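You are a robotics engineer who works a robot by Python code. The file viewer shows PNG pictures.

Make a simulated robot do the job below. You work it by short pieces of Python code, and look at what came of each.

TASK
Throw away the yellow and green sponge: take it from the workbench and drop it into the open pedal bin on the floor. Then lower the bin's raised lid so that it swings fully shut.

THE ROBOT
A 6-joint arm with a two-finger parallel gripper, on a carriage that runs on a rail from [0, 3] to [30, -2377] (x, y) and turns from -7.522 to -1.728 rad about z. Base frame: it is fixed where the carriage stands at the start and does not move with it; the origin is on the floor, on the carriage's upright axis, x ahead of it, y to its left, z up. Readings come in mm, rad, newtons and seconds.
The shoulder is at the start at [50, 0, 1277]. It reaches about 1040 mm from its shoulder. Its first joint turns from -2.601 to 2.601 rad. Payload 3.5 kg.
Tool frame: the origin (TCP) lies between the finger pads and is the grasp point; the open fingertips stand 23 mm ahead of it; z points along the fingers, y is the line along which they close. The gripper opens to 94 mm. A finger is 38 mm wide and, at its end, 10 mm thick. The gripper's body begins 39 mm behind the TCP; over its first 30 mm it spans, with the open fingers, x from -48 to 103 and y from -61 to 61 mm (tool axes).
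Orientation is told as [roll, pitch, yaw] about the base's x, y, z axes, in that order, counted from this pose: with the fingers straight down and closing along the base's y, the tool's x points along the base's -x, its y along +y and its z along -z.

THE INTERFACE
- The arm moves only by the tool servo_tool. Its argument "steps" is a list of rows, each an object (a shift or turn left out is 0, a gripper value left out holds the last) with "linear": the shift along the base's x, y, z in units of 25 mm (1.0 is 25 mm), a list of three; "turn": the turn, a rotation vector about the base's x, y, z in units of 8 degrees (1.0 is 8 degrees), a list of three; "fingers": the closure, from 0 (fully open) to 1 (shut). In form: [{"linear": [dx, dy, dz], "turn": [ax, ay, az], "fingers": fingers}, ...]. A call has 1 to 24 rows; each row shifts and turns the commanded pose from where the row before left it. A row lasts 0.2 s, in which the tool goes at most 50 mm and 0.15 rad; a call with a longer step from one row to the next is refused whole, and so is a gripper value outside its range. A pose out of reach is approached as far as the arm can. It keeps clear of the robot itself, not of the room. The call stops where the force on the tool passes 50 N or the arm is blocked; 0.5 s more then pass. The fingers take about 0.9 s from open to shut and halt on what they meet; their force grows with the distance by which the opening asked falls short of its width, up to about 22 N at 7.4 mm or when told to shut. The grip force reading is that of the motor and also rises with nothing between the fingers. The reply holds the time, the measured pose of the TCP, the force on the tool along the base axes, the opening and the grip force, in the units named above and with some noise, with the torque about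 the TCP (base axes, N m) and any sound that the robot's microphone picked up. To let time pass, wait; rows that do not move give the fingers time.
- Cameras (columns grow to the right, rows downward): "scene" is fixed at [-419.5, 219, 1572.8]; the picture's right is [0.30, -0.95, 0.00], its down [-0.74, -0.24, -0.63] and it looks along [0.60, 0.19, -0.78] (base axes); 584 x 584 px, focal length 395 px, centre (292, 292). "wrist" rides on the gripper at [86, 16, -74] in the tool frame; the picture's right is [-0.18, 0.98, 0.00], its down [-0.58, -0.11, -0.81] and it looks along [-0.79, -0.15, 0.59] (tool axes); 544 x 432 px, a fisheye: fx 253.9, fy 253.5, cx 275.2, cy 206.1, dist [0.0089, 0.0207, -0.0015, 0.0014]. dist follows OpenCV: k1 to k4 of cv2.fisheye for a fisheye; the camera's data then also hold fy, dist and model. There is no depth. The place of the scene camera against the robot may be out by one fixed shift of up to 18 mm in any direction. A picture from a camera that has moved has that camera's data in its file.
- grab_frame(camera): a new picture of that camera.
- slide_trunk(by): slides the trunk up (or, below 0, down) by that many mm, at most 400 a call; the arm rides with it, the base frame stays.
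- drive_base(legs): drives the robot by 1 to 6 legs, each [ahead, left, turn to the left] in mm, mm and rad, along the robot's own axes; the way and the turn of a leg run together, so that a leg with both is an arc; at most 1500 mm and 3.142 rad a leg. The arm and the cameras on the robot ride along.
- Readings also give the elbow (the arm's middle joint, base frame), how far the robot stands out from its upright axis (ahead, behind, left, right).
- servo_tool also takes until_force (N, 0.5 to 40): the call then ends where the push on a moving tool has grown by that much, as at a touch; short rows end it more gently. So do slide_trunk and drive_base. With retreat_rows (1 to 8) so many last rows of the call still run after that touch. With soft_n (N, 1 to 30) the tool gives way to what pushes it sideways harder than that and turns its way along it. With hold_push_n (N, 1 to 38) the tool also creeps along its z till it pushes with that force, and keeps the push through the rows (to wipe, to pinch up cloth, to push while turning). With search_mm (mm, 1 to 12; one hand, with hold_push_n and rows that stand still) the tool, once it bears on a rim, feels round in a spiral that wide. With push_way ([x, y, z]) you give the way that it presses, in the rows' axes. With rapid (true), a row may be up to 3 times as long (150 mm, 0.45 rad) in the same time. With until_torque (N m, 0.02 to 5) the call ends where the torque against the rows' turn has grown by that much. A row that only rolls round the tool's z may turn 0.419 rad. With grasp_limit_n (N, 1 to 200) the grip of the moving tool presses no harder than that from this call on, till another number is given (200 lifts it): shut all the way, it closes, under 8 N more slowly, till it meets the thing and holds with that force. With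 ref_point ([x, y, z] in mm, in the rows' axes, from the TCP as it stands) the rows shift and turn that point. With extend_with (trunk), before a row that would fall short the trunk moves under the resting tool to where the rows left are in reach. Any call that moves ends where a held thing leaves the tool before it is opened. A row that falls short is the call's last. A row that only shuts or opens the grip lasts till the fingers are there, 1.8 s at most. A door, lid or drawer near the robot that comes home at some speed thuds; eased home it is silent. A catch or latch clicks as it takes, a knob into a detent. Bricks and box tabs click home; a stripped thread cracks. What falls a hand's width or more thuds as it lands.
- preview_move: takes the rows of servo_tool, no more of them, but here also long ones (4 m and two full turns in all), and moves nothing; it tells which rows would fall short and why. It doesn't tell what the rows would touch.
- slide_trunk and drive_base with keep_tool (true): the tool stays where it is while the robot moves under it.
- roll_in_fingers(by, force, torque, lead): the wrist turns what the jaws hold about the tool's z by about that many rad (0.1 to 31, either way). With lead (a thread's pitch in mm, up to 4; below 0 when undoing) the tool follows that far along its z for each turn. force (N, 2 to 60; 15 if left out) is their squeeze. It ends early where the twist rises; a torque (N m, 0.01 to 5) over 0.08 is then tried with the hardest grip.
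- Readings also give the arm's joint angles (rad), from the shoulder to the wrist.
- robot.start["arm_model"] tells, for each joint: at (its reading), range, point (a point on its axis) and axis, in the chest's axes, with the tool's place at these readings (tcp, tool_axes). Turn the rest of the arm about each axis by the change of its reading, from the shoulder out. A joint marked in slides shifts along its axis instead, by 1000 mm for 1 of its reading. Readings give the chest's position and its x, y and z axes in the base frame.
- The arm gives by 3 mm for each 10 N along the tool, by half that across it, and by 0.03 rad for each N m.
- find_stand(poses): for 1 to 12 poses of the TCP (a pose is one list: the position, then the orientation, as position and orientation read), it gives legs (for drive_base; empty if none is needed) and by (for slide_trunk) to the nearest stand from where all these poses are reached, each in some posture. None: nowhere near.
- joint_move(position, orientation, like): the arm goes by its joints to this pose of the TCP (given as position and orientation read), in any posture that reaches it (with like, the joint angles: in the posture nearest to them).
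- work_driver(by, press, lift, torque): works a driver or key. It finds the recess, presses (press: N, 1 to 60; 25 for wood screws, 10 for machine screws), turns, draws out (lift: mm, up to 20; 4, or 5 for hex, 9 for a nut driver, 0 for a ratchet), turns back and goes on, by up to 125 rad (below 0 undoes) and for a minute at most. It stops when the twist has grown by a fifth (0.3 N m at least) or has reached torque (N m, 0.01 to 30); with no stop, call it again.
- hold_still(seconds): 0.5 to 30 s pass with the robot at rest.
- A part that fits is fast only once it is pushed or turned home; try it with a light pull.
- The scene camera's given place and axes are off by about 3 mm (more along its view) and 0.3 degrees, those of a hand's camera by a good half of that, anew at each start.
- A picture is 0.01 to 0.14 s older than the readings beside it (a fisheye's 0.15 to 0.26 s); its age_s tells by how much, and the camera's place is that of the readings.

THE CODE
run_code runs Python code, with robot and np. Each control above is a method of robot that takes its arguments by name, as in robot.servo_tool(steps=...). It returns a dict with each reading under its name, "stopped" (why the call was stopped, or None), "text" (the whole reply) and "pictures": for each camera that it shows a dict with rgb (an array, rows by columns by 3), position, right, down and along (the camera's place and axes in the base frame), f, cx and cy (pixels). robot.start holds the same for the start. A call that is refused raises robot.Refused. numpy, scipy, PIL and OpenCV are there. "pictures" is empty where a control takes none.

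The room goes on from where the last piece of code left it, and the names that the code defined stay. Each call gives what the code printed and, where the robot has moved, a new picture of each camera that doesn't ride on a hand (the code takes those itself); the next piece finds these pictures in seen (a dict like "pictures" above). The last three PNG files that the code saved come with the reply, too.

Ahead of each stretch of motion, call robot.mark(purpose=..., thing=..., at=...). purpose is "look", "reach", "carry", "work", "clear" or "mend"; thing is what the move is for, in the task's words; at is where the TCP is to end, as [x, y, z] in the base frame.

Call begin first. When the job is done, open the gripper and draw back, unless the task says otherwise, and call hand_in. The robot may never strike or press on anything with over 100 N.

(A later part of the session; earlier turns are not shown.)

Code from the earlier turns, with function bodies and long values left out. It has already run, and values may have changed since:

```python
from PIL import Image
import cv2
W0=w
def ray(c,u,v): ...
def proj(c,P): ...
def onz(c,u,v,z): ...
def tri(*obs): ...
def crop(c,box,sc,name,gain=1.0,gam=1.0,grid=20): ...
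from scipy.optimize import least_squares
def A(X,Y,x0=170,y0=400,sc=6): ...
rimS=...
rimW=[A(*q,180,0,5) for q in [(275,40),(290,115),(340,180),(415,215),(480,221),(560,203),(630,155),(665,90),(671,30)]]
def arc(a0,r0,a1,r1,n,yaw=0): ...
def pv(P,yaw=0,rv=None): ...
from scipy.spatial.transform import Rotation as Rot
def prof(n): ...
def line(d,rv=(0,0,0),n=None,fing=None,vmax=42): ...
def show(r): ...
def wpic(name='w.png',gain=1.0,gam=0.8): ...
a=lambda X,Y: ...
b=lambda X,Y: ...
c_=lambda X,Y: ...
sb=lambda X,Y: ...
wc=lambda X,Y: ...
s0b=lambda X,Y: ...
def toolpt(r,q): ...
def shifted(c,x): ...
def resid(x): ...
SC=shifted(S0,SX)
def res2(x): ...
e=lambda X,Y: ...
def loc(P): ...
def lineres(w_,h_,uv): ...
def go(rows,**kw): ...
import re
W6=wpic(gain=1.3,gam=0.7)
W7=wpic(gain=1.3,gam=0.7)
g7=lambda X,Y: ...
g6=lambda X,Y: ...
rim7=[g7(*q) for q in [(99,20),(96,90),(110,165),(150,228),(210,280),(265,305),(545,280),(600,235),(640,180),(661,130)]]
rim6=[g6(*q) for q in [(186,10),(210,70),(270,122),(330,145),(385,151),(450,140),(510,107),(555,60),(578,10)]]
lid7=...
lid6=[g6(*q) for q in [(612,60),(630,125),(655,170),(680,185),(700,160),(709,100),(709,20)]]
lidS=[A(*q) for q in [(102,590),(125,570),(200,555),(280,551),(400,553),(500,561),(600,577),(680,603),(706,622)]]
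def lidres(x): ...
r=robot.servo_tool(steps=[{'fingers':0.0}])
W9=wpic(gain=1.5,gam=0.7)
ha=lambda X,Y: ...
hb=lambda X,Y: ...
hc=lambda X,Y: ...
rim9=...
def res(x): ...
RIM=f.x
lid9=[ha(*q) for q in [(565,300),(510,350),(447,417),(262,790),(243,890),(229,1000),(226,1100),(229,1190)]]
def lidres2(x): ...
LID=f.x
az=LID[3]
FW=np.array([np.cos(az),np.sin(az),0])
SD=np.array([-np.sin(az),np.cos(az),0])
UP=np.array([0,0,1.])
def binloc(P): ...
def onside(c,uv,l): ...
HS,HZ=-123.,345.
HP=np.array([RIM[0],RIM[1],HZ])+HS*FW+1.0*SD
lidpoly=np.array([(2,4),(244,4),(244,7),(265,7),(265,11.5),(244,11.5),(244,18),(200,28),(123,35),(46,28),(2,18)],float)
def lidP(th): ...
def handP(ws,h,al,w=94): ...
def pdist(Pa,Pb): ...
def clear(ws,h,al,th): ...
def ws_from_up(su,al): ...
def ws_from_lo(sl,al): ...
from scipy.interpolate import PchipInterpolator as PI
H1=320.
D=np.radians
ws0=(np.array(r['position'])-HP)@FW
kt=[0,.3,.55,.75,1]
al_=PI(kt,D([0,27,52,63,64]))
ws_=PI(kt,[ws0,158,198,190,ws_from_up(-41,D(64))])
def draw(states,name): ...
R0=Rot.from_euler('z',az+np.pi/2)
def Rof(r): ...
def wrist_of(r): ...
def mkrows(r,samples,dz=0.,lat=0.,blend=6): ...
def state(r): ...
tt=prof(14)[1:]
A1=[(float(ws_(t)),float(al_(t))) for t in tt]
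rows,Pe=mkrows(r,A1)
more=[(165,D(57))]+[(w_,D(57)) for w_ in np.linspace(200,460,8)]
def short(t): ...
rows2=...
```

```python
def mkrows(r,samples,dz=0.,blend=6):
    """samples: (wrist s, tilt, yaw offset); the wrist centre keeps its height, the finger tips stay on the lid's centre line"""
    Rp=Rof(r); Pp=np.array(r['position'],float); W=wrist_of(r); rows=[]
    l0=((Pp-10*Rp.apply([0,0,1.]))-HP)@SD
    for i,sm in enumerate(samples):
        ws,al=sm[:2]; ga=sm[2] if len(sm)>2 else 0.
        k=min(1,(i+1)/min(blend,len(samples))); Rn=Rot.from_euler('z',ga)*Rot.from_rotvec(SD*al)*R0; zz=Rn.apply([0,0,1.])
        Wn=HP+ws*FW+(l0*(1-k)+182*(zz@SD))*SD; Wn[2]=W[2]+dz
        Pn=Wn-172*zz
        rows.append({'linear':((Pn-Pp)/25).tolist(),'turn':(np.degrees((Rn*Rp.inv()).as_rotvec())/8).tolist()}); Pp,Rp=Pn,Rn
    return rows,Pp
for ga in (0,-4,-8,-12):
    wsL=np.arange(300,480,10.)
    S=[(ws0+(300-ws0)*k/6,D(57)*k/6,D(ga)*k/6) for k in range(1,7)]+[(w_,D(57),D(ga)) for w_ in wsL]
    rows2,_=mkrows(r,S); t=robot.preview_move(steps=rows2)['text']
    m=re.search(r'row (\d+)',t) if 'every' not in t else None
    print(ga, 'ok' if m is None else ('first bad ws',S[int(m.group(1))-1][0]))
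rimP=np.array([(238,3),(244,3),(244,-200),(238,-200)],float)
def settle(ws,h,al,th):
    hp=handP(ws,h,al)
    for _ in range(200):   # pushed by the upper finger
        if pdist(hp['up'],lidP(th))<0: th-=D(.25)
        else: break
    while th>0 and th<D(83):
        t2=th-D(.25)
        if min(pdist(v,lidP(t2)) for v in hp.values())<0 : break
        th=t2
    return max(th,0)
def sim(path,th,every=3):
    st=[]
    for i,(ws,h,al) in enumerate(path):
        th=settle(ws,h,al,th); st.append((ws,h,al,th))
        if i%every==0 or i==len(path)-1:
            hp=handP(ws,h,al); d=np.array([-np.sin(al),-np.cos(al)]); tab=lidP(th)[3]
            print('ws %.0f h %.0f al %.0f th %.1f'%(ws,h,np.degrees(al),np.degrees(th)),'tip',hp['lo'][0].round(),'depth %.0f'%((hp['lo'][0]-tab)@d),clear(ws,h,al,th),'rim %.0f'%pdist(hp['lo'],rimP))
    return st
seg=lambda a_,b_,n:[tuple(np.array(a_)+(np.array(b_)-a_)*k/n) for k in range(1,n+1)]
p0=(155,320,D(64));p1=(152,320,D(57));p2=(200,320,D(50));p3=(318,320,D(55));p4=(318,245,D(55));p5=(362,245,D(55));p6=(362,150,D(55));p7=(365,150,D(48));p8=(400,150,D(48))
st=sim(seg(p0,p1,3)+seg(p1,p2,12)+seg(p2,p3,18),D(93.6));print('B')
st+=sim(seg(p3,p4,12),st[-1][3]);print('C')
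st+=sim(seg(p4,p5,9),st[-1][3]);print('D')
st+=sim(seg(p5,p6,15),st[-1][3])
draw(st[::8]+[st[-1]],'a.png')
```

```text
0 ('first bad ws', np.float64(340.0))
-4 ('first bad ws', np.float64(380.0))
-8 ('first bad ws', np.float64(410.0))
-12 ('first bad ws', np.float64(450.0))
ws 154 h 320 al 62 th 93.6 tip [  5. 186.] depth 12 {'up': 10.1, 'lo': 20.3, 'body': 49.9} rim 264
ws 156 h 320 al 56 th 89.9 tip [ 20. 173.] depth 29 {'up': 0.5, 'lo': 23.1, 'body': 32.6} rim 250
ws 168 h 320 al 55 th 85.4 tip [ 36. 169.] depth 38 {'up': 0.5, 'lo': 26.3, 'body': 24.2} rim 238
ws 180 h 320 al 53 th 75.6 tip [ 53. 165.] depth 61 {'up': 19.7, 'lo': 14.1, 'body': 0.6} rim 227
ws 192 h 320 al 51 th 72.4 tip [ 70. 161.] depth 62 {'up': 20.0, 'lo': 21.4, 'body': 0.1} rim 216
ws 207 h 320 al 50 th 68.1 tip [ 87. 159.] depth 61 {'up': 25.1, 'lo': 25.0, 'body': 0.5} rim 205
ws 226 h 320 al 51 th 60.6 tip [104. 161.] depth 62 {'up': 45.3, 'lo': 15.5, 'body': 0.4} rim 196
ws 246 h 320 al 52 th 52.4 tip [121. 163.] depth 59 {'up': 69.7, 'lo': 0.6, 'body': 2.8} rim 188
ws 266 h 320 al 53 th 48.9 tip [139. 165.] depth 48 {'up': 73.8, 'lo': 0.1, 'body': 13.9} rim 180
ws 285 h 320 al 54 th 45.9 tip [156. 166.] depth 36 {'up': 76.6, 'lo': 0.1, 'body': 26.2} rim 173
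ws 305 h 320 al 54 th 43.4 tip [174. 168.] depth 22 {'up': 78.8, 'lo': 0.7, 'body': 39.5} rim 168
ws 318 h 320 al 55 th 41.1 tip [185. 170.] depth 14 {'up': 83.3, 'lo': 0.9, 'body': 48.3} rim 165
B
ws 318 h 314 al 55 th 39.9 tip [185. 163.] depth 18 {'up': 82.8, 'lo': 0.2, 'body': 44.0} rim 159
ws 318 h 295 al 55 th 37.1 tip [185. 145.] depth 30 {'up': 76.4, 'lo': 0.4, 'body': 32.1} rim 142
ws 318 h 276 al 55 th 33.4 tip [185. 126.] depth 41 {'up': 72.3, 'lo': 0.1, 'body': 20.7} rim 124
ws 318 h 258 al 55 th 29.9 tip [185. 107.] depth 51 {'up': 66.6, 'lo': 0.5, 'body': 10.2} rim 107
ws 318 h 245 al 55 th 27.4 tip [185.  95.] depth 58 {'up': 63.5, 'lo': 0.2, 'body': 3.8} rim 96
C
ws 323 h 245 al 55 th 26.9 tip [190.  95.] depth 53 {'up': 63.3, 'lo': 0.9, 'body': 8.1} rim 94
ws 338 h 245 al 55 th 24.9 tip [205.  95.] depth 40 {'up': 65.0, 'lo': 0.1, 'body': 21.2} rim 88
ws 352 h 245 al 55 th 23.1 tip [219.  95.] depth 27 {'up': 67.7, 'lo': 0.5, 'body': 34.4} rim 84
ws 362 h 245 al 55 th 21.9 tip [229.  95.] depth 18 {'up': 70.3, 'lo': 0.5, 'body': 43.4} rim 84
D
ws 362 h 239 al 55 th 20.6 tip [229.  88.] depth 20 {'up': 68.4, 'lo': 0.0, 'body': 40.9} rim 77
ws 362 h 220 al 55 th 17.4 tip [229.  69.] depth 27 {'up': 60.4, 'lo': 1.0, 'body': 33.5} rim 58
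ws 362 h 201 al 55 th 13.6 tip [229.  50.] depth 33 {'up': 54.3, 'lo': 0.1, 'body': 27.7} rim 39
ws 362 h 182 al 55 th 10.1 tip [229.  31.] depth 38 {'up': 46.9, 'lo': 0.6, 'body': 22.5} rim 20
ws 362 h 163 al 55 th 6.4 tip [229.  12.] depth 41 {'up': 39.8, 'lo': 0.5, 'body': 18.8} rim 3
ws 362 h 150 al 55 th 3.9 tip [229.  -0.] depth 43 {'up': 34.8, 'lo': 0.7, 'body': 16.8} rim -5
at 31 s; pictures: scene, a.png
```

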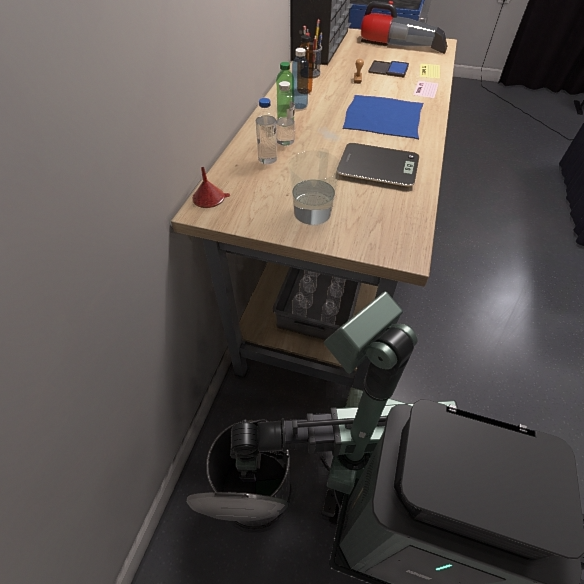

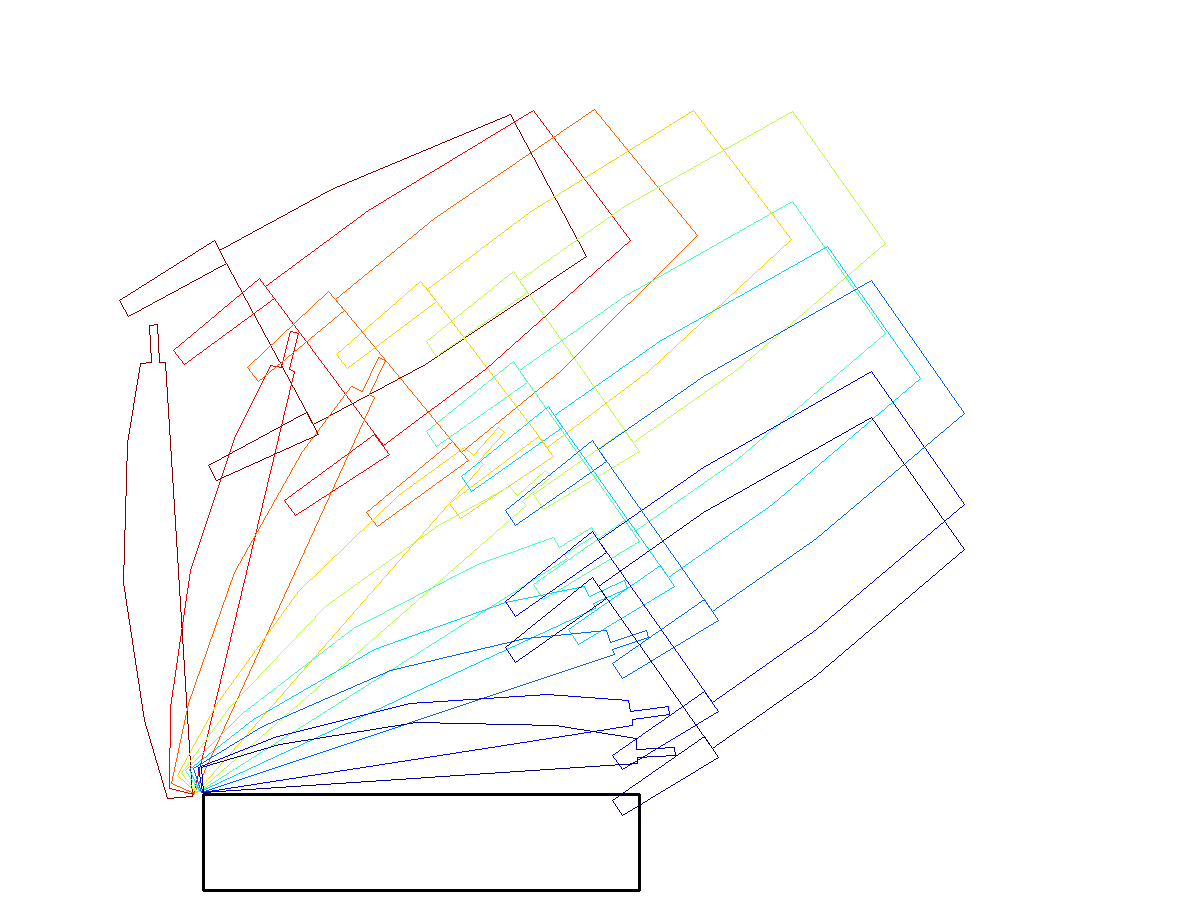

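```python
_,Pe=mkrows(r,A1)
robot.mark(purpose='reach',thing="bin's raised lid",at=(Pe+[0,0,122]).round().tolist())
r=robot.slide_trunk(by=122); show(r); print(state(r), r['chest position'])
def band(r,fn):
    ok=[]
    for dz in np.arange(-4,4.1,.5):
        if 'every row' in robot.preview_move(steps=fn(dz))['text']: ok.append(float(dz))
    return ok
ok=band(r,lambda dz:mkrows(r,A1,dz)[0]); print(ok)
if len(ok)>=4:
    rows,Pe=mkrows(r,A1,float(np.mean(ok)))
    r=go(rows); print(state(r),Pe)
    W10=wpic(gain=1.5,gam=0.7)
```

```text
stopped None
time 32.5
position [-129.9, 449.7, 492.6]
orientation [0.001, 0.006, 1.837]
wrist_force [0.5, 0.6, -0.3]
width 93.9
gripper_force 0.1
joint angles [-1.951, 0.0, 0.042, 0.042, 0.0, -1.574, 0.113]
trunk travel left (down, up) [-190.0, 780.0]
(np.float64(120.9), np.float64(-6.6), np.float64(319.6), np.float64(0.1)) [-0.1, -0.2, 665.5]
[-2.0, -1.5, -1.0, -0.5, 0.0, 0.5, 1.0, 1.5, 2.0]
Traceback (most recent call last):
  File "code33", line 13, in <module>
    r=go(rows); print(state(r),Pe)
  File "code20", line 6, in go
    r=robot.servo_tool(steps=rows,**kw); show(r)
Refused: row 6 steps farther than a row can; nothing moved
at 33 s; pictures: scene
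```

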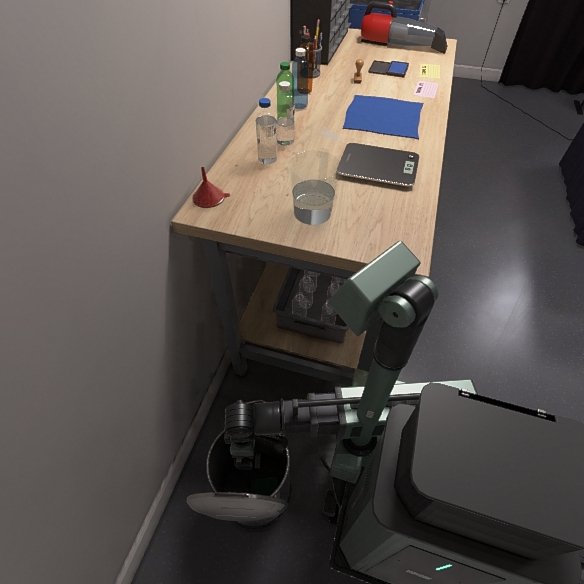

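```python
A1=[(float(ws_(t)),float(al_(t))) for t in prof(18)[1:]]
rows,Pe=mkrows(r,A1); print(max(np.linalg.norm(x['turn'])*8 for x in rows))
rr=go(rows)
if rr: r=rr
print(state(r),Pe)
W10=wpic(gain=1.5,gam=0.7)
```

```text
7.748120536934171
stopped None
time 36.5
position [-248.0, 425.4, 589.7]
orientation [1.116, 0.003, 1.83]
wrist_force [0.1, -0.5, -0.9]
width 93.9
gripper_force 0.1
joint angles [-1.88, 0.0, 0.044, 0.044, 1.117, -1.525, 0.023]
trunk travel left (down, up) [-190.0, 780.0]
(np.float64(154.9), np.float64(-0.9), np.float64(320.3), np.float64(63.9)) [-248.15694848  425.43302602  589.19698076]
at 37 s; pictures: scene, w.png
```

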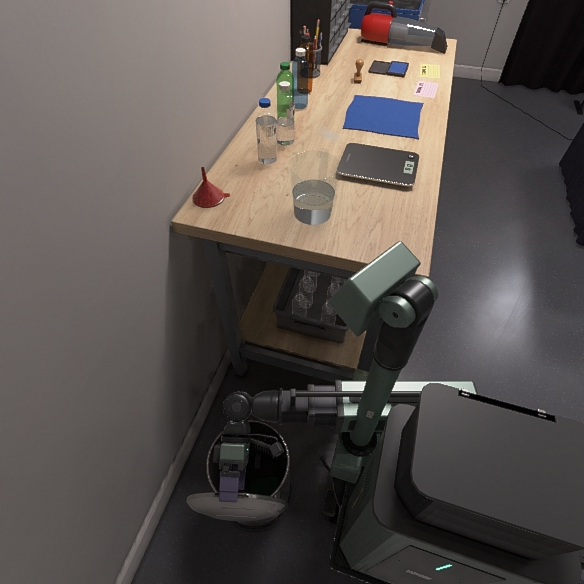

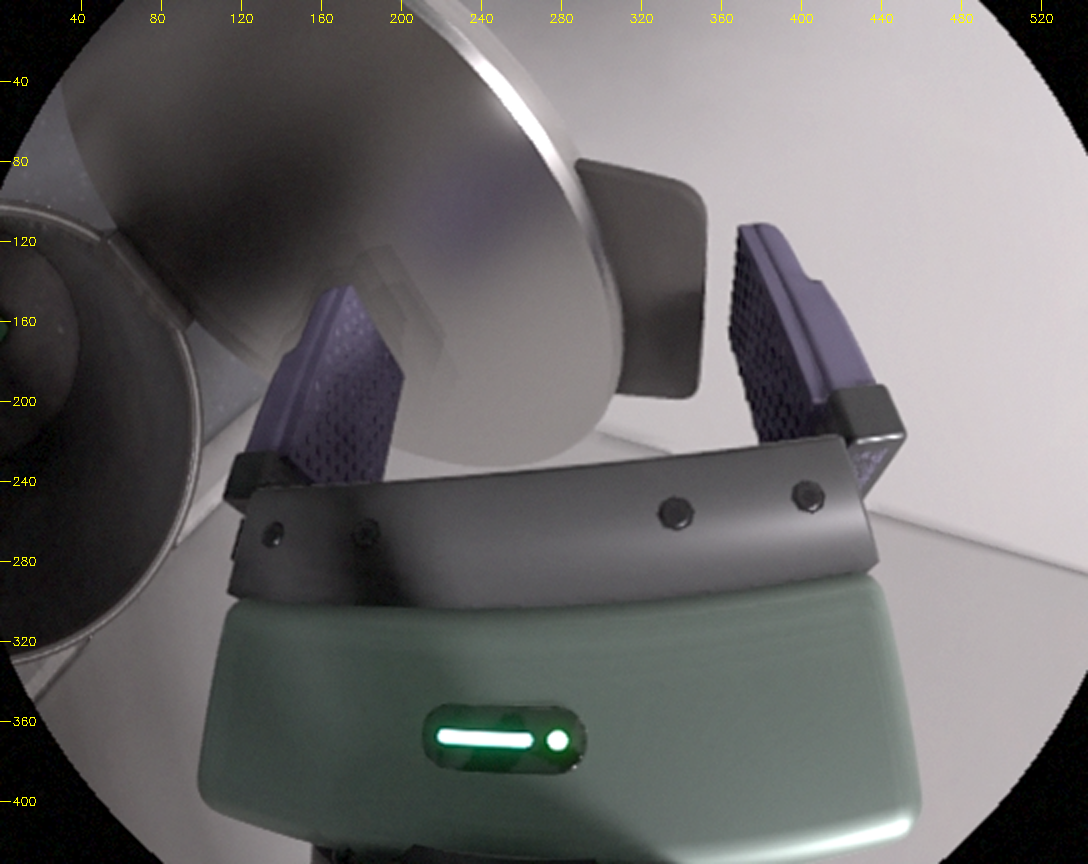

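```python
w2=lambda X,Y:A(X,Y,0,0,2)
def hloc(P): d=np.array(P)-HP; return np.array([d@FW,d@SD,d[2]]).round(1)
for nm,obs in dict(far_top=[(W7,hc(366,915)),(W10,w2(697,400))],far_base=[(W7,hc(236,832)),(W10,w2(617,393))],near_top=[(W7,hc(462,340)),(W10,w2(708,186))],near_base=[(W7,hc(336,230)),(W10,w2(579,161))]).items():
    P,e_=tri(*[(c,*uv) for c,uv in obs]); print(nm,hloc(P),e_)
def overlay(c,th,name,gain=1.5):
    im=crop(c,(0,0,c['rgb'].shape[1],c['rgb'].shape[0]),2,name,gain,0.7,grid=0)
    L=lambda a_,n_,l_:HP+(a_*np.cos(th)-n_*np.sin(th))*FW+(a_*np.sin(th)+n_*np.cos(th))*UP+l_*SD
    for poly in ([L(123+121*np.cos(t),4,121*np.sin(t)) for t in np.linspace(0,2*np.pi,80)],[L(239,7,-35),L(265,7,-35),L(265,7,0),L(265,7,35),L(239,7,35)],[np.array([RIM[0]+118*np.cos(t),RIM[1]+118*np.sin(t),RIM[2]]) for t in np.linspace(0,2*np.pi,80)]):
        cv2.polylines(im,[np.array([(proj(c,P)+.5)*2 for P in poly]).astype(np.int32)],False,(255,0,0),1)
    Image.fromarray(im).save(name)
overlay(W10,D(93.6),'a.png')
```

```text
far_top [-23.6  30.3 272.4] [0.2, 0.2]
far_base [-20.3  34.2 248.3] [1.4, 1.4]
near_top [-18.2 -38.4 274.2] [1.6, 1.6]
near_base [-18.  -41.3 249.8] [1.5, 1.5]
at 37 s; pictures: a.png
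```

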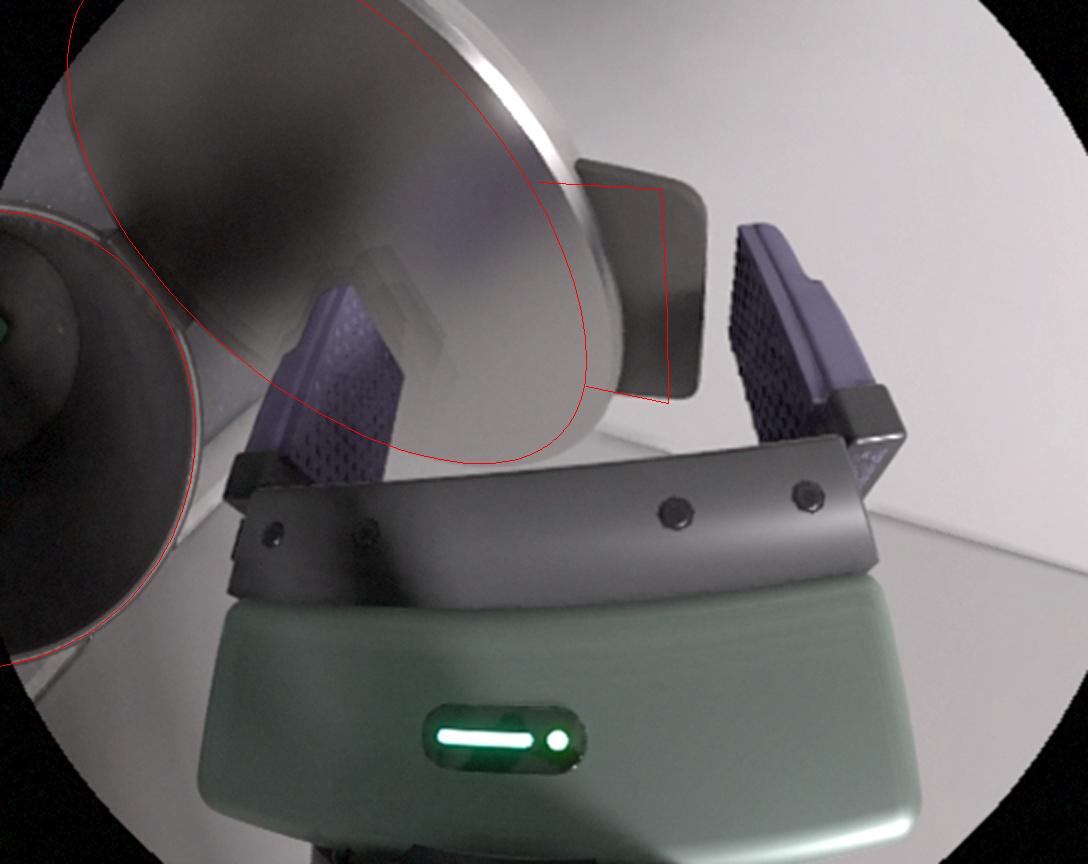

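```python
crop(W10,(180,0,380,240),4,'a.png',gain=1.3,gam=0.8)
lid10=[w2(*q) for q in [(405,2),(470,70),(530,143),(575,215),(603,285),(611,350),(598,412),(555,452),(490,466),(420,458),(250,372),(195,322),(110,225),(75,150),(63,90)]]
def circ(c,pts3,pts,wt):
    uv=np.array([proj(c,P) for P in pts3]); out=[]
    for q in pts:
        Dd=uv-q; i=np.argmin((Dd**2).sum(1)); tt=uv[(i+1)%len(uv)]-uv[i-1]; tt/=np.linalg.norm(tt)+1e-9
        out.append(wt*(Dd[i,0]*tt[1]-Dd[i,1]*tt[0]))
    return out
def lidres3(x):
    c0=x[:3]; az_,op,R=x[3:6]
    fw=np.array([np.cos(az_),np.sin(az_),0]); along=np.cos(op)*fw+np.sin(op)*UP; side=np.cross(UP,fw)
    t=np.linspace(0,2*np.pi,720,endpoint=False); pts3=c0+R*(np.outer(np.cos(t),along)+np.outer(np.sin(t),side))
    return sum([circ(c,pts3,pts,wt) for c,pts,wt in((W7,lid7,1),(W6,lid6,1),(SC,lidS,.5),(W9,lid9,.6),(W10,lid10,.7))],[])
f=least_squares(lidres3,LID,x_scale=[1,1,1,.01,.01,1],diff_step=1e-4); print('lid',f.x.round(3),np.degrees(f.x[3:5]),np.round(f.fun,1)); LID2=f.x
print(hloc(LID2[:3]))
rim10=[w2(*q) for q in [(10,207),(60,215),(100,236),(187,335),(198,400),(192,480),(160,560),(100,627),(30,657)]]
def res(x):
    out=[]
    for c,pts,wt in((SC,rimS,.2),(W0,rimW,.3),(W6,rim6,.4),(W7,rim7,.7),(W9,rim9,1.5),(W10,rim10,.8)):
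        for u,v in pts:
            P=onz(c,u,v,x[2]); out.append(wt*(np.hypot(P[0]-x[0],P[1]-x[1])-x[3]))
    return out
f=least_squares(res,[-130,450,350,120]); print('rim',f.x.round(1), np.round(f.fun,1)[-9:], hloc(f.x[:3])); RIM2=f.x
th=LID2[4]; Rm=np.array([[np.cos(th),-np.sin(th)],[np.sin(th),np.cos(th)]])
Pc=hloc(RIM2[:3])[[0,2]]+[0,1]; Po=hloc(LID2[:3])[[0,2]]
Hh=np.linalg.solve(np.eye(2)-Rm,Po-Rm@Pc); print('hinge offset',Hh,'centre',Pc-Hh,'tab end',Rm.T@(np.array([-21,273])-Hh))
```

```text
lid [-2.56031e+02  4.20851e+02  4.73753e+02  2.74000e-01  1.63700e+00
  1.22295e+02] [15.67595689 93.81270383] [ 0.7  0.1 -0.9 -1.3 -0.4 -0.   0.8  1.   1.9  2.5  2.3  0.6  0.3  0.8
  0.3 -0.8 -0.7 -0.8  2.5 -0.1 -1.  -1.1 -1.1 -1.1 -1.4 -1.1  1.1  0.4
  0.3 -0.  -0.8 -0.6 -0.7 -0.4 -0.2 -1.3  0.7 -0.  -1.3 -1.9 -1.1 -0.2
  1.7  1.6  0.5 -0.3  0.5 -0.9  0.   1.5]
[ -8.5  -2.4 128.8]
rim [-129.9  456.8  347.3  118.7] [ 1.1  2.8  2.6  4.9  1.9  0.2 -0.1  0.8 -1.3] [122.7  -0.8   2.3]
hinge offset [-1.6073644   4.67624534] centre [124.3073644   -1.37624534] tab end [269.01940283   1.50749057]
at 37 s; pictures: a.png
```

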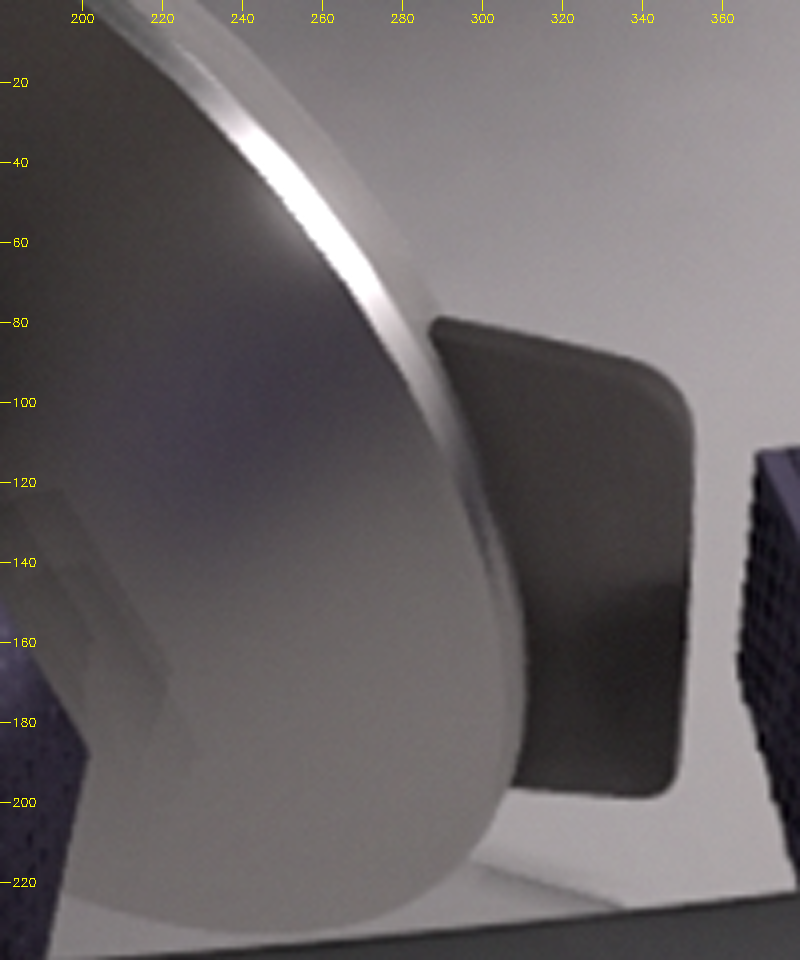

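```python
lidpoly=np.array([(2,-1.4),(246.6,-1.4),(246.6,1.5),(269,1.5),(269,5.5),(246.6,5.5),(246.6,13),(200,23),(124,30),(46,23),(2,13)],float)
def lidP(th):
    c,s=np.cos(th),np.sin(th); return lidpoly@np.array([[c,s],[-s,c]])+Hh
kt=[0,.15,.35,.6,1]
al2=PI(kt,D([64,60,55,52,54])); ws2=PI(kt,[155,160,185,235,313]); ga2=PI([0,.4,1],D([0,0,-3]))
st=sim([(float(ws2(t)),320.3,float(al2(t))) for t in np.linspace(0,1,41)[1:]],D(93.8),2)
tt=prof(20)[1:]
A2=[(float(ws2(t)),float(al2(t)),float(ga2(t))) for t in tt]
print(band(r,lambda dz:mkrows(r,A2,dz)[0]))
```

```text
ws 155 h 320 al 63 th 93.8 tip [  2. 191.] depth 16 {'up': 8.6, 'lo': 14.6, 'body': 45.6} rim 268
ws 157 h 320 al 62 th 93.8 tip [  6. 187.] depth 16 {'up': 3.7, 'lo': 18.8, 'body': 45.9} rim 263
ws 159 h 320 al 61 th 92.8 tip [ 12. 184.] depth 19 {'up': 0.4, 'lo': 20.7, 'body': 42.6} rim 259
ws 162 h 320 al 59 th 90.3 tip [ 18. 180.] depth 28 {'up': 0.4, 'lo': 19.0, 'body': 33.7} rim 254
ws 167 h 320 al 58 th 87.6 tip [ 26. 177.] depth 36 {'up': 0.4, 'lo': 19.2, 'body': 26.0} rim 247
ws 174 h 320 al 57 th 84.8 tip [ 37. 174.] depth 42 {'up': 0.5, 'lo': 21.3, 'body': 20.3} rim 240
ws 181 h 320 al 55 th 77.3 tip [ 47. 171.] depth 62 {'up': 16.7, 'lo': 9.6, 'body': 0.0} rim 233
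ws 189 h 320 al 55 th 75.6 tip [ 57. 169.] depth 61 {'up': 16.1, 'lo': 14.7, 'body': 0.6} rim 226
ws 198 h 320 al 54 th 73.1 tip [ 69. 167.] depth 62 {'up': 17.8, 'lo': 18.6, 'body': 0.3} rim 219
ws 209 h 320 al 53 th 70.1 tip [ 81. 165.] depth 62 {'up': 21.2, 'lo': 21.6, 'body': 0.2} rim 212
ws 219 h 320 al 52 th 66.8 tip [ 94. 164.] depth 61 {'up': 26.2, 'lo': 23.3, 'body': 0.5} rim 204
ws 230 h 320 al 52 th 62.8 tip [105. 163.] depth 62 {'up': 35.4, 'lo': 21.0, 'body': 0.2} rim 197
ws 240 h 320 al 52 th 58.6 tip [115. 163.] depth 62 {'up': 47.4, 'lo': 15.5, 'body': 0.3} rim 192
ws 250 h 320 al 52 th 53.1 tip [125. 163.] depth 62 {'up': 64.4, 'lo': 4.5, 'body': 0.0} rim 186
ws 260 h 320 al 52 th 49.8 tip [135. 163.] depth 58 {'up': 71.8, 'lo': 0.3, 'body': 4.1} rim 181
ws 269 h 320 al 52 th 48.1 tip [144. 164.] depth 52 {'up': 72.6, 'lo': 0.8, 'body': 10.2} rim 176
ws 279 h 320 al 52 th 46.3 tip [153. 164.] depth 46 {'up': 74.0, 'lo': 0.6, 'body': 16.4} rim 172
ws 289 h 320 al 53 th 44.8 tip [162. 165.] depth 39 {'up': 75.3, 'lo': 0.6, 'body': 22.9} rim 169
ws 299 h 320 al 53 th 43.6 tip [171. 166.] depth 32 {'up': 76.4, 'lo': 0.9, 'body': 29.5} rim 166
ws 308 h 320 al 54 th 42.3 tip [179. 167.] depth 26 {'up': 78.4, 'lo': 0.2, 'body': 36.2} rim 165
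ws 313 h 320 al 54 th 41.8 tip [183. 168.] depth 22 {'up': 79.2, 'lo': 0.1, 'body': 39.6} rim 164
[-2.5, -2.0, -1.5, -1.0, -0.5, 0.0, 0.5, 1.0, 1.5, 3.0, 3.5, 4.0]
at 37 s; pictures: scene
```

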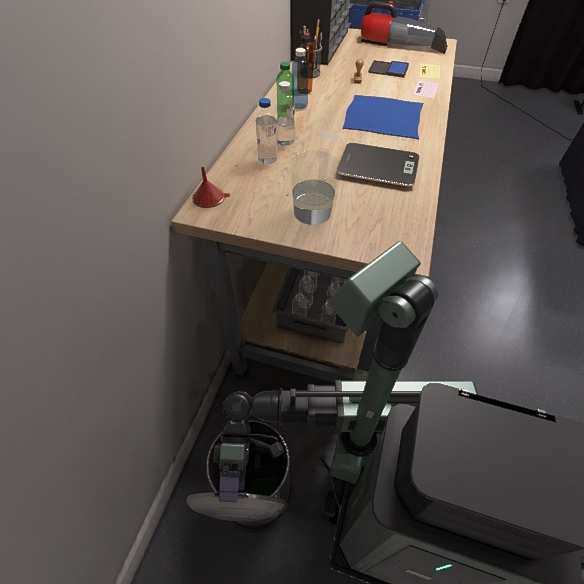

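```python
kt=[0,.12,.2,.45,.7,1]
al2=PI(kt,D([64,61,60.4,59.5,56,54])); ws2=PI(kt,[155,155.5,163,205,256,314]); ga2=PI([0,.4,1],D([0,0,-3]))
st=sim([(float(ws2(t)),320.3,float(al2(t))) for t in np.linspace(0,1,41)[1:]],D(93.8),3)
tt=prof(18)[1:]
A2=[(float(ws2(t)),float(al2(t)),float(ga2(t))) for t in tt]
rows,Pe=mkrows(r,A2,-0.4)
robot.mark(purpose='work',thing="bin's raised lid",at=Pe.round().tolist())
rr=go(rows)
if rr: r=rr; print(r['text'])
print(state(r),Pe)
W11=wpic(gain=1.5,gam=0.7)
overlay(W11,D(42),'a.png')
```

```text
ws 155 h 320 al 63 th 93.8 tip [  2. 190.] depth 17 {'up': 8.2, 'lo': 14.8, 'body': 45.4} rim 267
ws 155 h 320 al 61 th 93.8 tip [  7. 185.] depth 18 {'up': 2.1, 'lo': 19.1, 'body': 44.3} rim 262
ws 160 h 320 al 61 th 92.3 tip [ 13. 183.] depth 21 {'up': 0.5, 'lo': 20.6, 'body': 41.4} rim 258
ws 170 h 320 al 60 th 89.8 tip [ 24. 183.] depth 23 {'up': 0.1, 'lo': 23.3, 'body': 39.2} rim 251
ws 182 h 320 al 60 th 86.8 tip [ 37. 182.] depth 24 {'up': 0.4, 'lo': 26.8, 'body': 37.6} rim 243
ws 196 h 320 al 60 th 83.8 tip [ 51. 181.] depth 24 {'up': 0.6, 'lo': 31.7, 'body': 37.8} rim 235
ws 210 h 320 al 59 th 69.6 tip [ 66. 180.] depth 61 {'up': 37.5, 'lo': 0.6, 'body': 1.3} rim 226
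ws 225 h 320 al 58 th 64.6 tip [ 84. 178.] depth 62 {'up': 46.0, 'lo': 1.2, 'body': 0.3} rim 217
ws 241 h 320 al 57 th 59.1 tip [103. 175.] depth 61 {'up': 56.7, 'lo': 0.6, 'body': 1.0} rim 206
ws 256 h 320 al 56 th 54.3 tip [121. 172.] depth 57 {'up': 66.1, 'lo': 0.0, 'body': 5.3} rim 195
ws 271 h 320 al 55 th 50.6 tip [137. 171.] depth 50 {'up': 71.7, 'lo': 0.2, 'body': 12.3} rim 186
ws 285 h 320 al 55 th 47.3 tip [153. 169.] depth 41 {'up': 74.9, 'lo': 0.7, 'body': 20.8} rim 177
ws 300 h 320 al 54 th 44.3 tip [169. 168.] depth 32 {'up': 77.0, 'lo': 0.6, 'body': 30.2} rim 169
ws 314 h 320 al 54 th 41.1 tip [184. 168.] depth 22 {'up': 81.7, 'lo': 0.1, 'body': 40.0} rim 164
stopped None
time 40.4
position [-78.2, 469.4, 564.0]
orientation [0.947, -0.006, 1.787]
wrist_force [1.0, 1.4, 0.2]
width 93.9
gripper_force 0.0
joint angles [-1.555, 0.0, 0.051, 0.051, 0.934, -1.756, -0.143]
trunk travel left (down, up) [-190.0, 780.0]
time: 40.4
position: [-78.2, 469.4, 564.0]
orientation: [0.947, -0.006, 1.787]
wrist_force: [1.0, 1.4, 0.2]
ft_torque: [0.05, -0.03, 0.0]
width: 93.9
gripper_force: 0.0
joint angles: [-1.555, 0.0, 0.051, 0.051, 0.934, -1.756, -0.143]
elbow: [55.8, 401.8, 663.5]
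joints allow a turn about the tool's z of: [3.142, -2.793]
trunk travel left (down, up): [-190.0, 780.0]
robot x, y, heading: [-2.5, -0.7, -0.001]
stands out: [218.0, 287.0, 543.0, 2589.0]
chest position: [-0.1, -0.2, 665.6]
chest axes: [[1.0, 0.0, 0.0], [0.0, 1.0, 0.0], [0.0, 0.0, 1.0]]
(np.float64(315.2), np.float64(-9.8), np.float64(319.5), np.float64(54.2)) [-79.42262175 470.94551821 563.75664532]
at 40 s; pictures: scene, w.png, a.png
```

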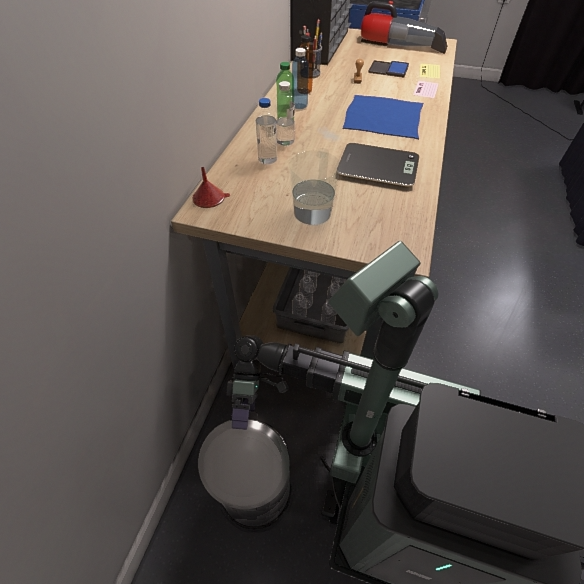

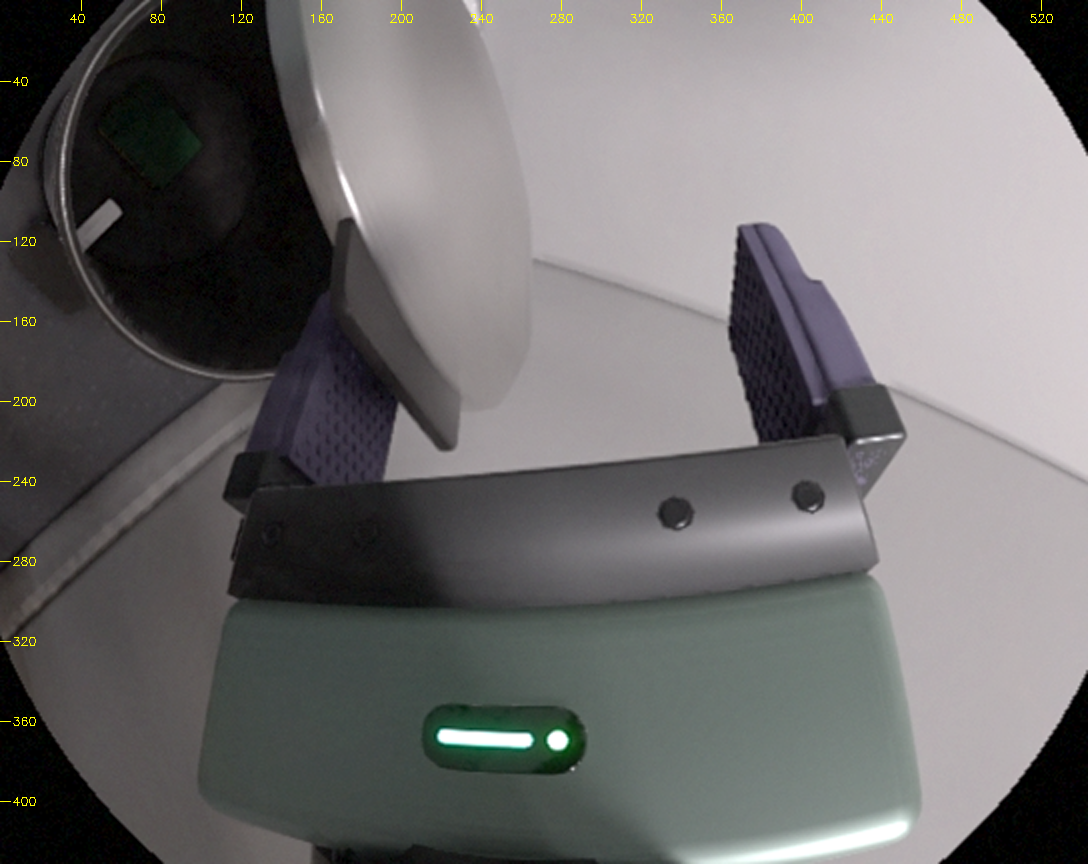

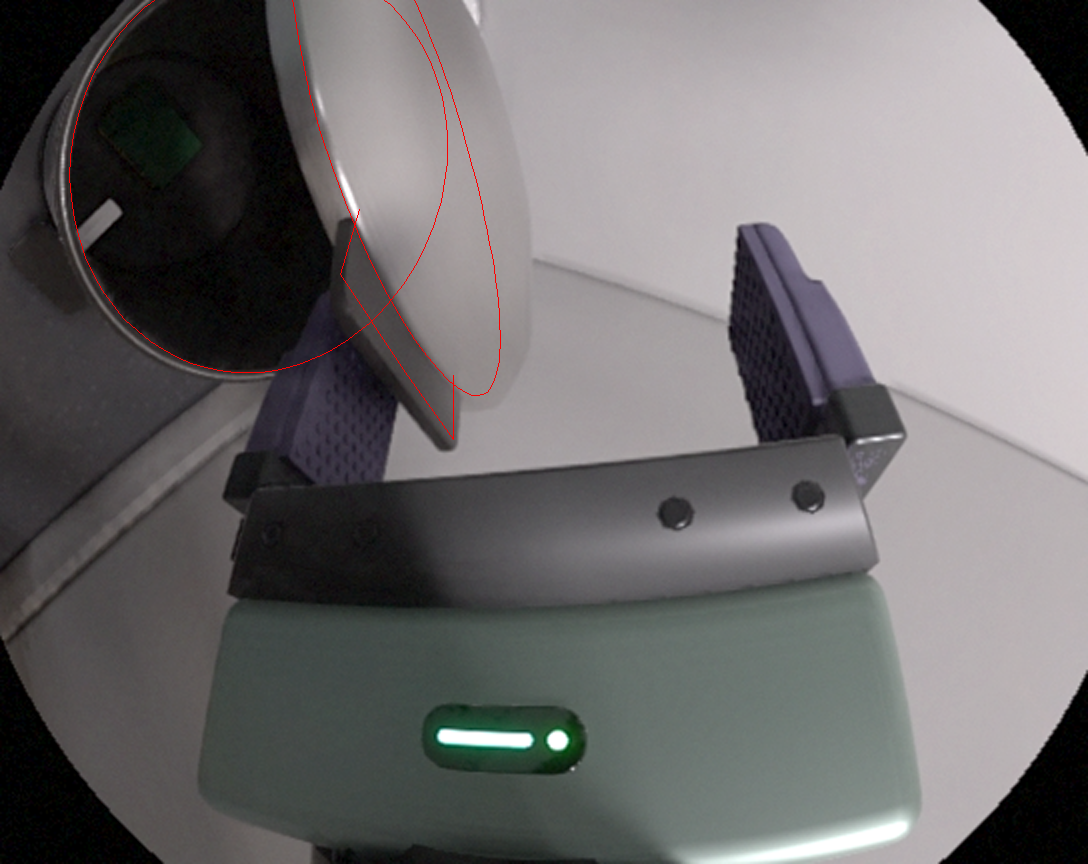

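```python
crop(W11,(120,80,280,260),6,'a.png',gain=1.6,gam=0.7,grid=10)
def tooloc(r,P): 
    R=Rof(r).as_matrix()@np.diag([-1,1,-1.]); return (R.T@(np.array(P)-r['position'])).round(1)
def lidpt(th,a_,n_,l_): return HP+(Hh[0]+a_*np.cos(th)-n_*np.sin(th))*FW+(Hh[1]+a_*np.sin(th)+n_*np.cos(th))*UP+l_*SD
def overlay(c,th,name,box=(120,80,280,260),sc=6):
    im=crop(c,box,sc,name,1.6,0.7,grid=10)
    L=lambda *q:lidpt(th,*q)
    for poly in ([L(124.3+122.3*np.cos(t),-1.4,-2.5+122.3*np.sin(t)) for t in np.linspace(0,2*np.pi,120)],[L(242,1.5,-39),L(269,1.5,-39),L(269,1.5,-4),L(269,1.5,31),L(242,1.5,31)],[L(242,5.5,-39),L(269,5.5,-39),L(269,5.5,-4),L(269,5.5,31),L(242,5.5,31)],[np.array([RIM2[0]+121*np.cos(t),RIM2[1]+121*np.sin(t),RIM2[2]]) for t in np.linspace(0,2*np.pi,120)]):
        cv2.polylines(im,[np.array([(proj(c,P)-box[:2]+.5)*sc for P in poly]).astype(np.int32)],False,(255,0,0),1)
    Image.fromarray(im).save(name)
overlay(W11,D(41.2),'b.png')
print([tooloc(r,lidpt(D(41.2),269,1.5,l)) for l in (-39,31)])
ws,_,h,al=state(r); al=D(al)
st=sim(seg((ws,h,al),(ws,h-72,al),12),D(42),2)
```

```text
[array([ 35.7, -44.1,  -0. ]), array([-34.2, -42.4,   3. ])]
ws 315 h 314 al 54 th 40.5 tip [185. 161.] depth 25 {'up': 78.1, 'lo': 0.4, 'body': 36.6} rim 158
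ws 315 h 302 al 54 th 38.3 tip [185. 149.] depth 33 {'up': 76.1, 'lo': 0.3, 'body': 28.9} rim 146
ws 315 h 290 al 54 th 36.0 tip [185. 137.] depth 40 {'up': 73.4, 'lo': 0.7, 'body': 21.6} rim 135
ws 315 h 278 al 54 th 33.8 tip [185. 125.] depth 47 {'up': 70.2, 'lo': 0.8, 'body': 14.5} rim 124
ws 315 h 266 al 54 th 31.5 tip [185. 113.] depth 54 {'up': 66.6, 'lo': 0.9, 'body': 7.9} rim 113
ws 315 h 254 al 54 th 29.3 tip [185. 101.] depth 60 {'up': 63.4, 'lo': 1.0, 'body': 1.6} rim 102
ws 315 h 248 al 54 th 29.3 tip [185.  95.] depth 63 {'up': 57.9, 'lo': 5.9, 'body': -1.9} rim 97
at 40 s; pictures: a.png, b.png
```

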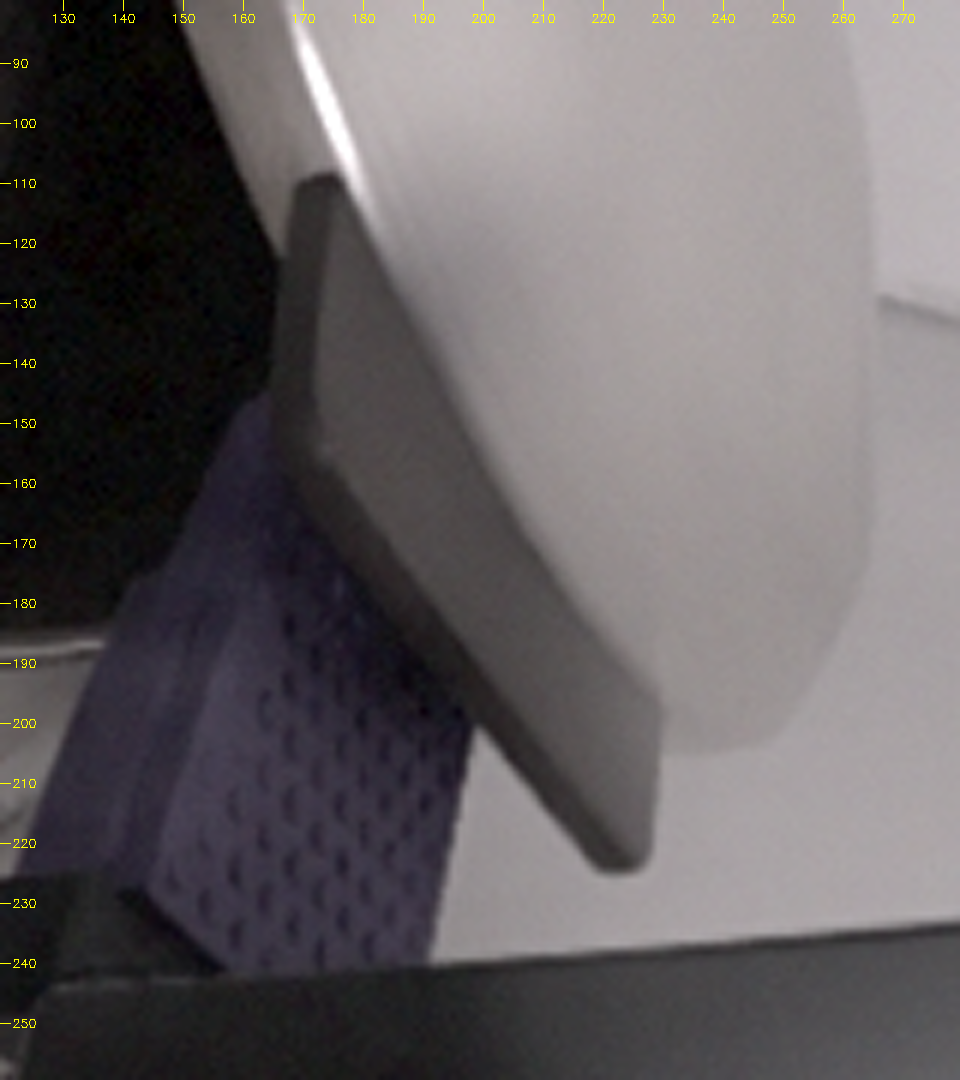

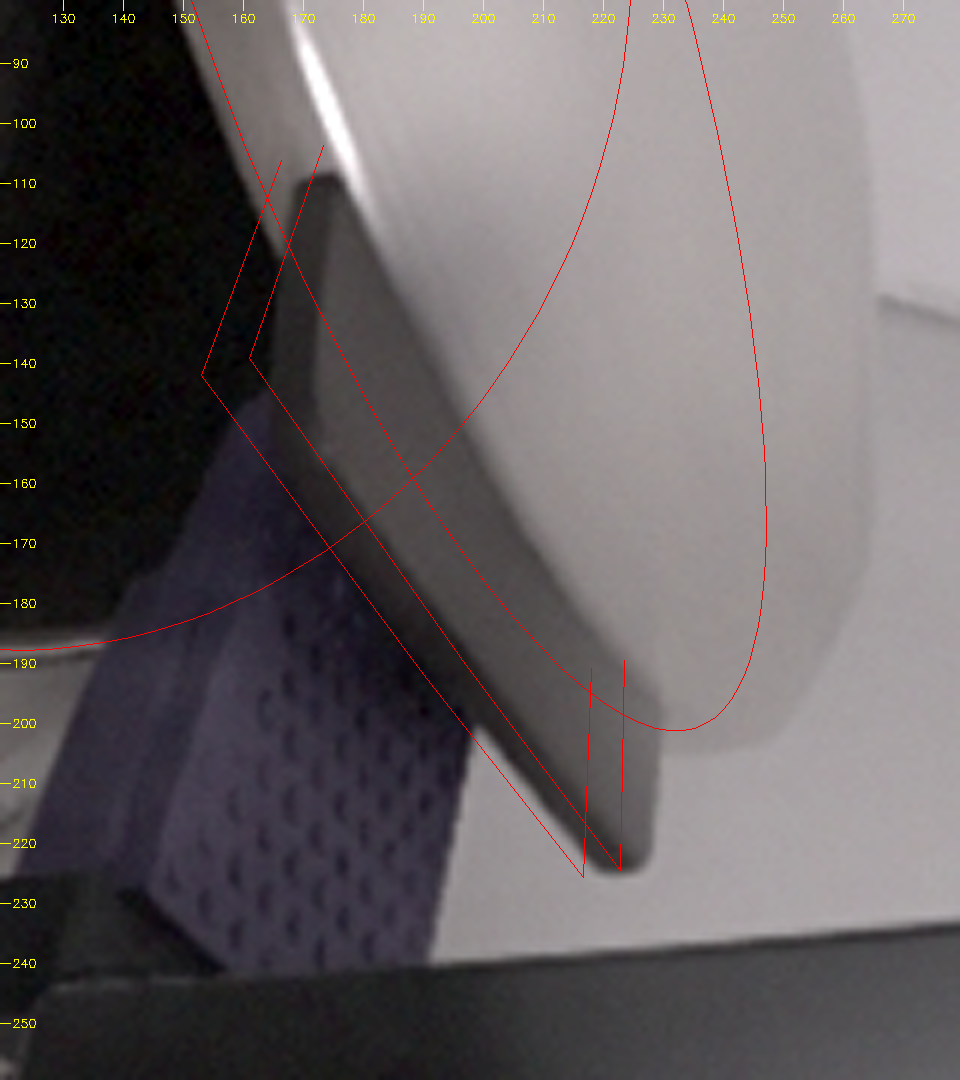

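```python
robot.mark(purpose='work',thing="bin's raised lid",at=(np.array(r['position'])-[0,0,55]).round().tolist())
r=robot.slide_trunk(by=-55); show(r); print(state(r))
W12=wpic(gain=1.5,gam=0.7)
ws,_,h,al=state(r); al=D(al)
th=settle(ws,h,al,D(35)); print(np.degrees(th))
overlay(W12,th,'b.png',box=(60,100,280,300),sc=5)
st=sim(seg((ws,h,al),(353,h,D(55)),8),th,2); print('D')
st=sim(seg((353,h,D(55)),(353,165,D(55)),10),st[-1][3],1)
```

```text
stopped None
time 41.6
position [-78.7, 471.4, 510.7]
orientation [0.943, -0.006, 1.788]
wrist_force [-0.4, -0.2, -1.8]
width 93.9
gripper_force 0.0
joint angles [-1.557, 0.0, 0.051, 0.051, 0.932, -1.754, -0.143]
trunk travel left (down, up) [-135.0, 835.0]
(np.float64(314.9), np.float64(-7.6), np.float64(266.7), np.float64(54.0))
31.50000000000004
ws 320 h 267 al 54 th 31.0 tip [189. 114.] depth 49 {'up': 67.5, 'lo': 0.6, 'body': 12.4} rim 112
ws 329 h 267 al 54 th 29.8 tip [198. 115.] depth 41 {'up': 69.5, 'lo': 0.1, 'body': 20.4} rim 109
ws 339 h 267 al 55 th 28.8 tip [207. 115.] depth 33 {'up': 71.0, 'lo': 0.5, 'body': 28.3} rim 107
ws 348 h 267 al 55 th 27.8 tip [216. 116.] depth 25 {'up': 72.8, 'lo': 0.9, 'body': 36.4} rim 106
ws 353 h 267 al 55 th 27.3 tip [220. 116.] depth 21 {'up': 73.8, 'lo': 1.0, 'body': 40.5} rim 106
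D
ws 353 h 257 al 55 th 25.3 tip [220. 106.] depth 25 {'up': 71.2, 'lo': 0.0, 'body': 35.9} rim 96
ws 353 h 246 al 55 th 23.5 tip [220.  96.] depth 30 {'up': 67.4, 'lo': 0.3, 'body': 31.4} rim 86
ws 353 h 236 al 55 th 21.8 tip [220.  86.] depth 34 {'up': 63.4, 'lo': 0.6, 'body': 27.2} rim 76
ws 353 h 226 al 55 th 20.0 tip [220.  76.] depth 38 {'up': 59.2, 'lo': 0.9, 'body': 23.2} rim 66
ws 353 h 216 al 55 th 18.0 tip [220.  66.] depth 41 {'up': 56.2, 'lo': 0.2, 'body': 19.7} rim 56
ws 353 h 206 al 55 th 16.3 tip [220.  55.] depth 44 {'up': 52.1, 'lo': 0.7, 'body': 16.3} rim 46
ws 353 h 196 al 55 th 14.3 tip [220.  45.] depth 47 {'up': 48.6, 'lo': 0.2, 'body': 13.4} rim 36
ws 353 h 185 al 55 th 12.5 tip [220.  35.] depth 50 {'up': 44.1, 'lo': 0.8, 'body': 10.5} rim 27
ws 353 h 175 al 55 th 10.5 tip [220.  25.] depth 52 {'up': 40.2, 'lo': 0.5, 'body': 8.2} rim 18
ws 353 h 165 al 55 th 8.5 tip [220.  15.] depth 54 {'up': 36.1, 'lo': 0.4, 'body': 6.2} rim 9
at 42 s; pictures: scene, w.png, b.png
```

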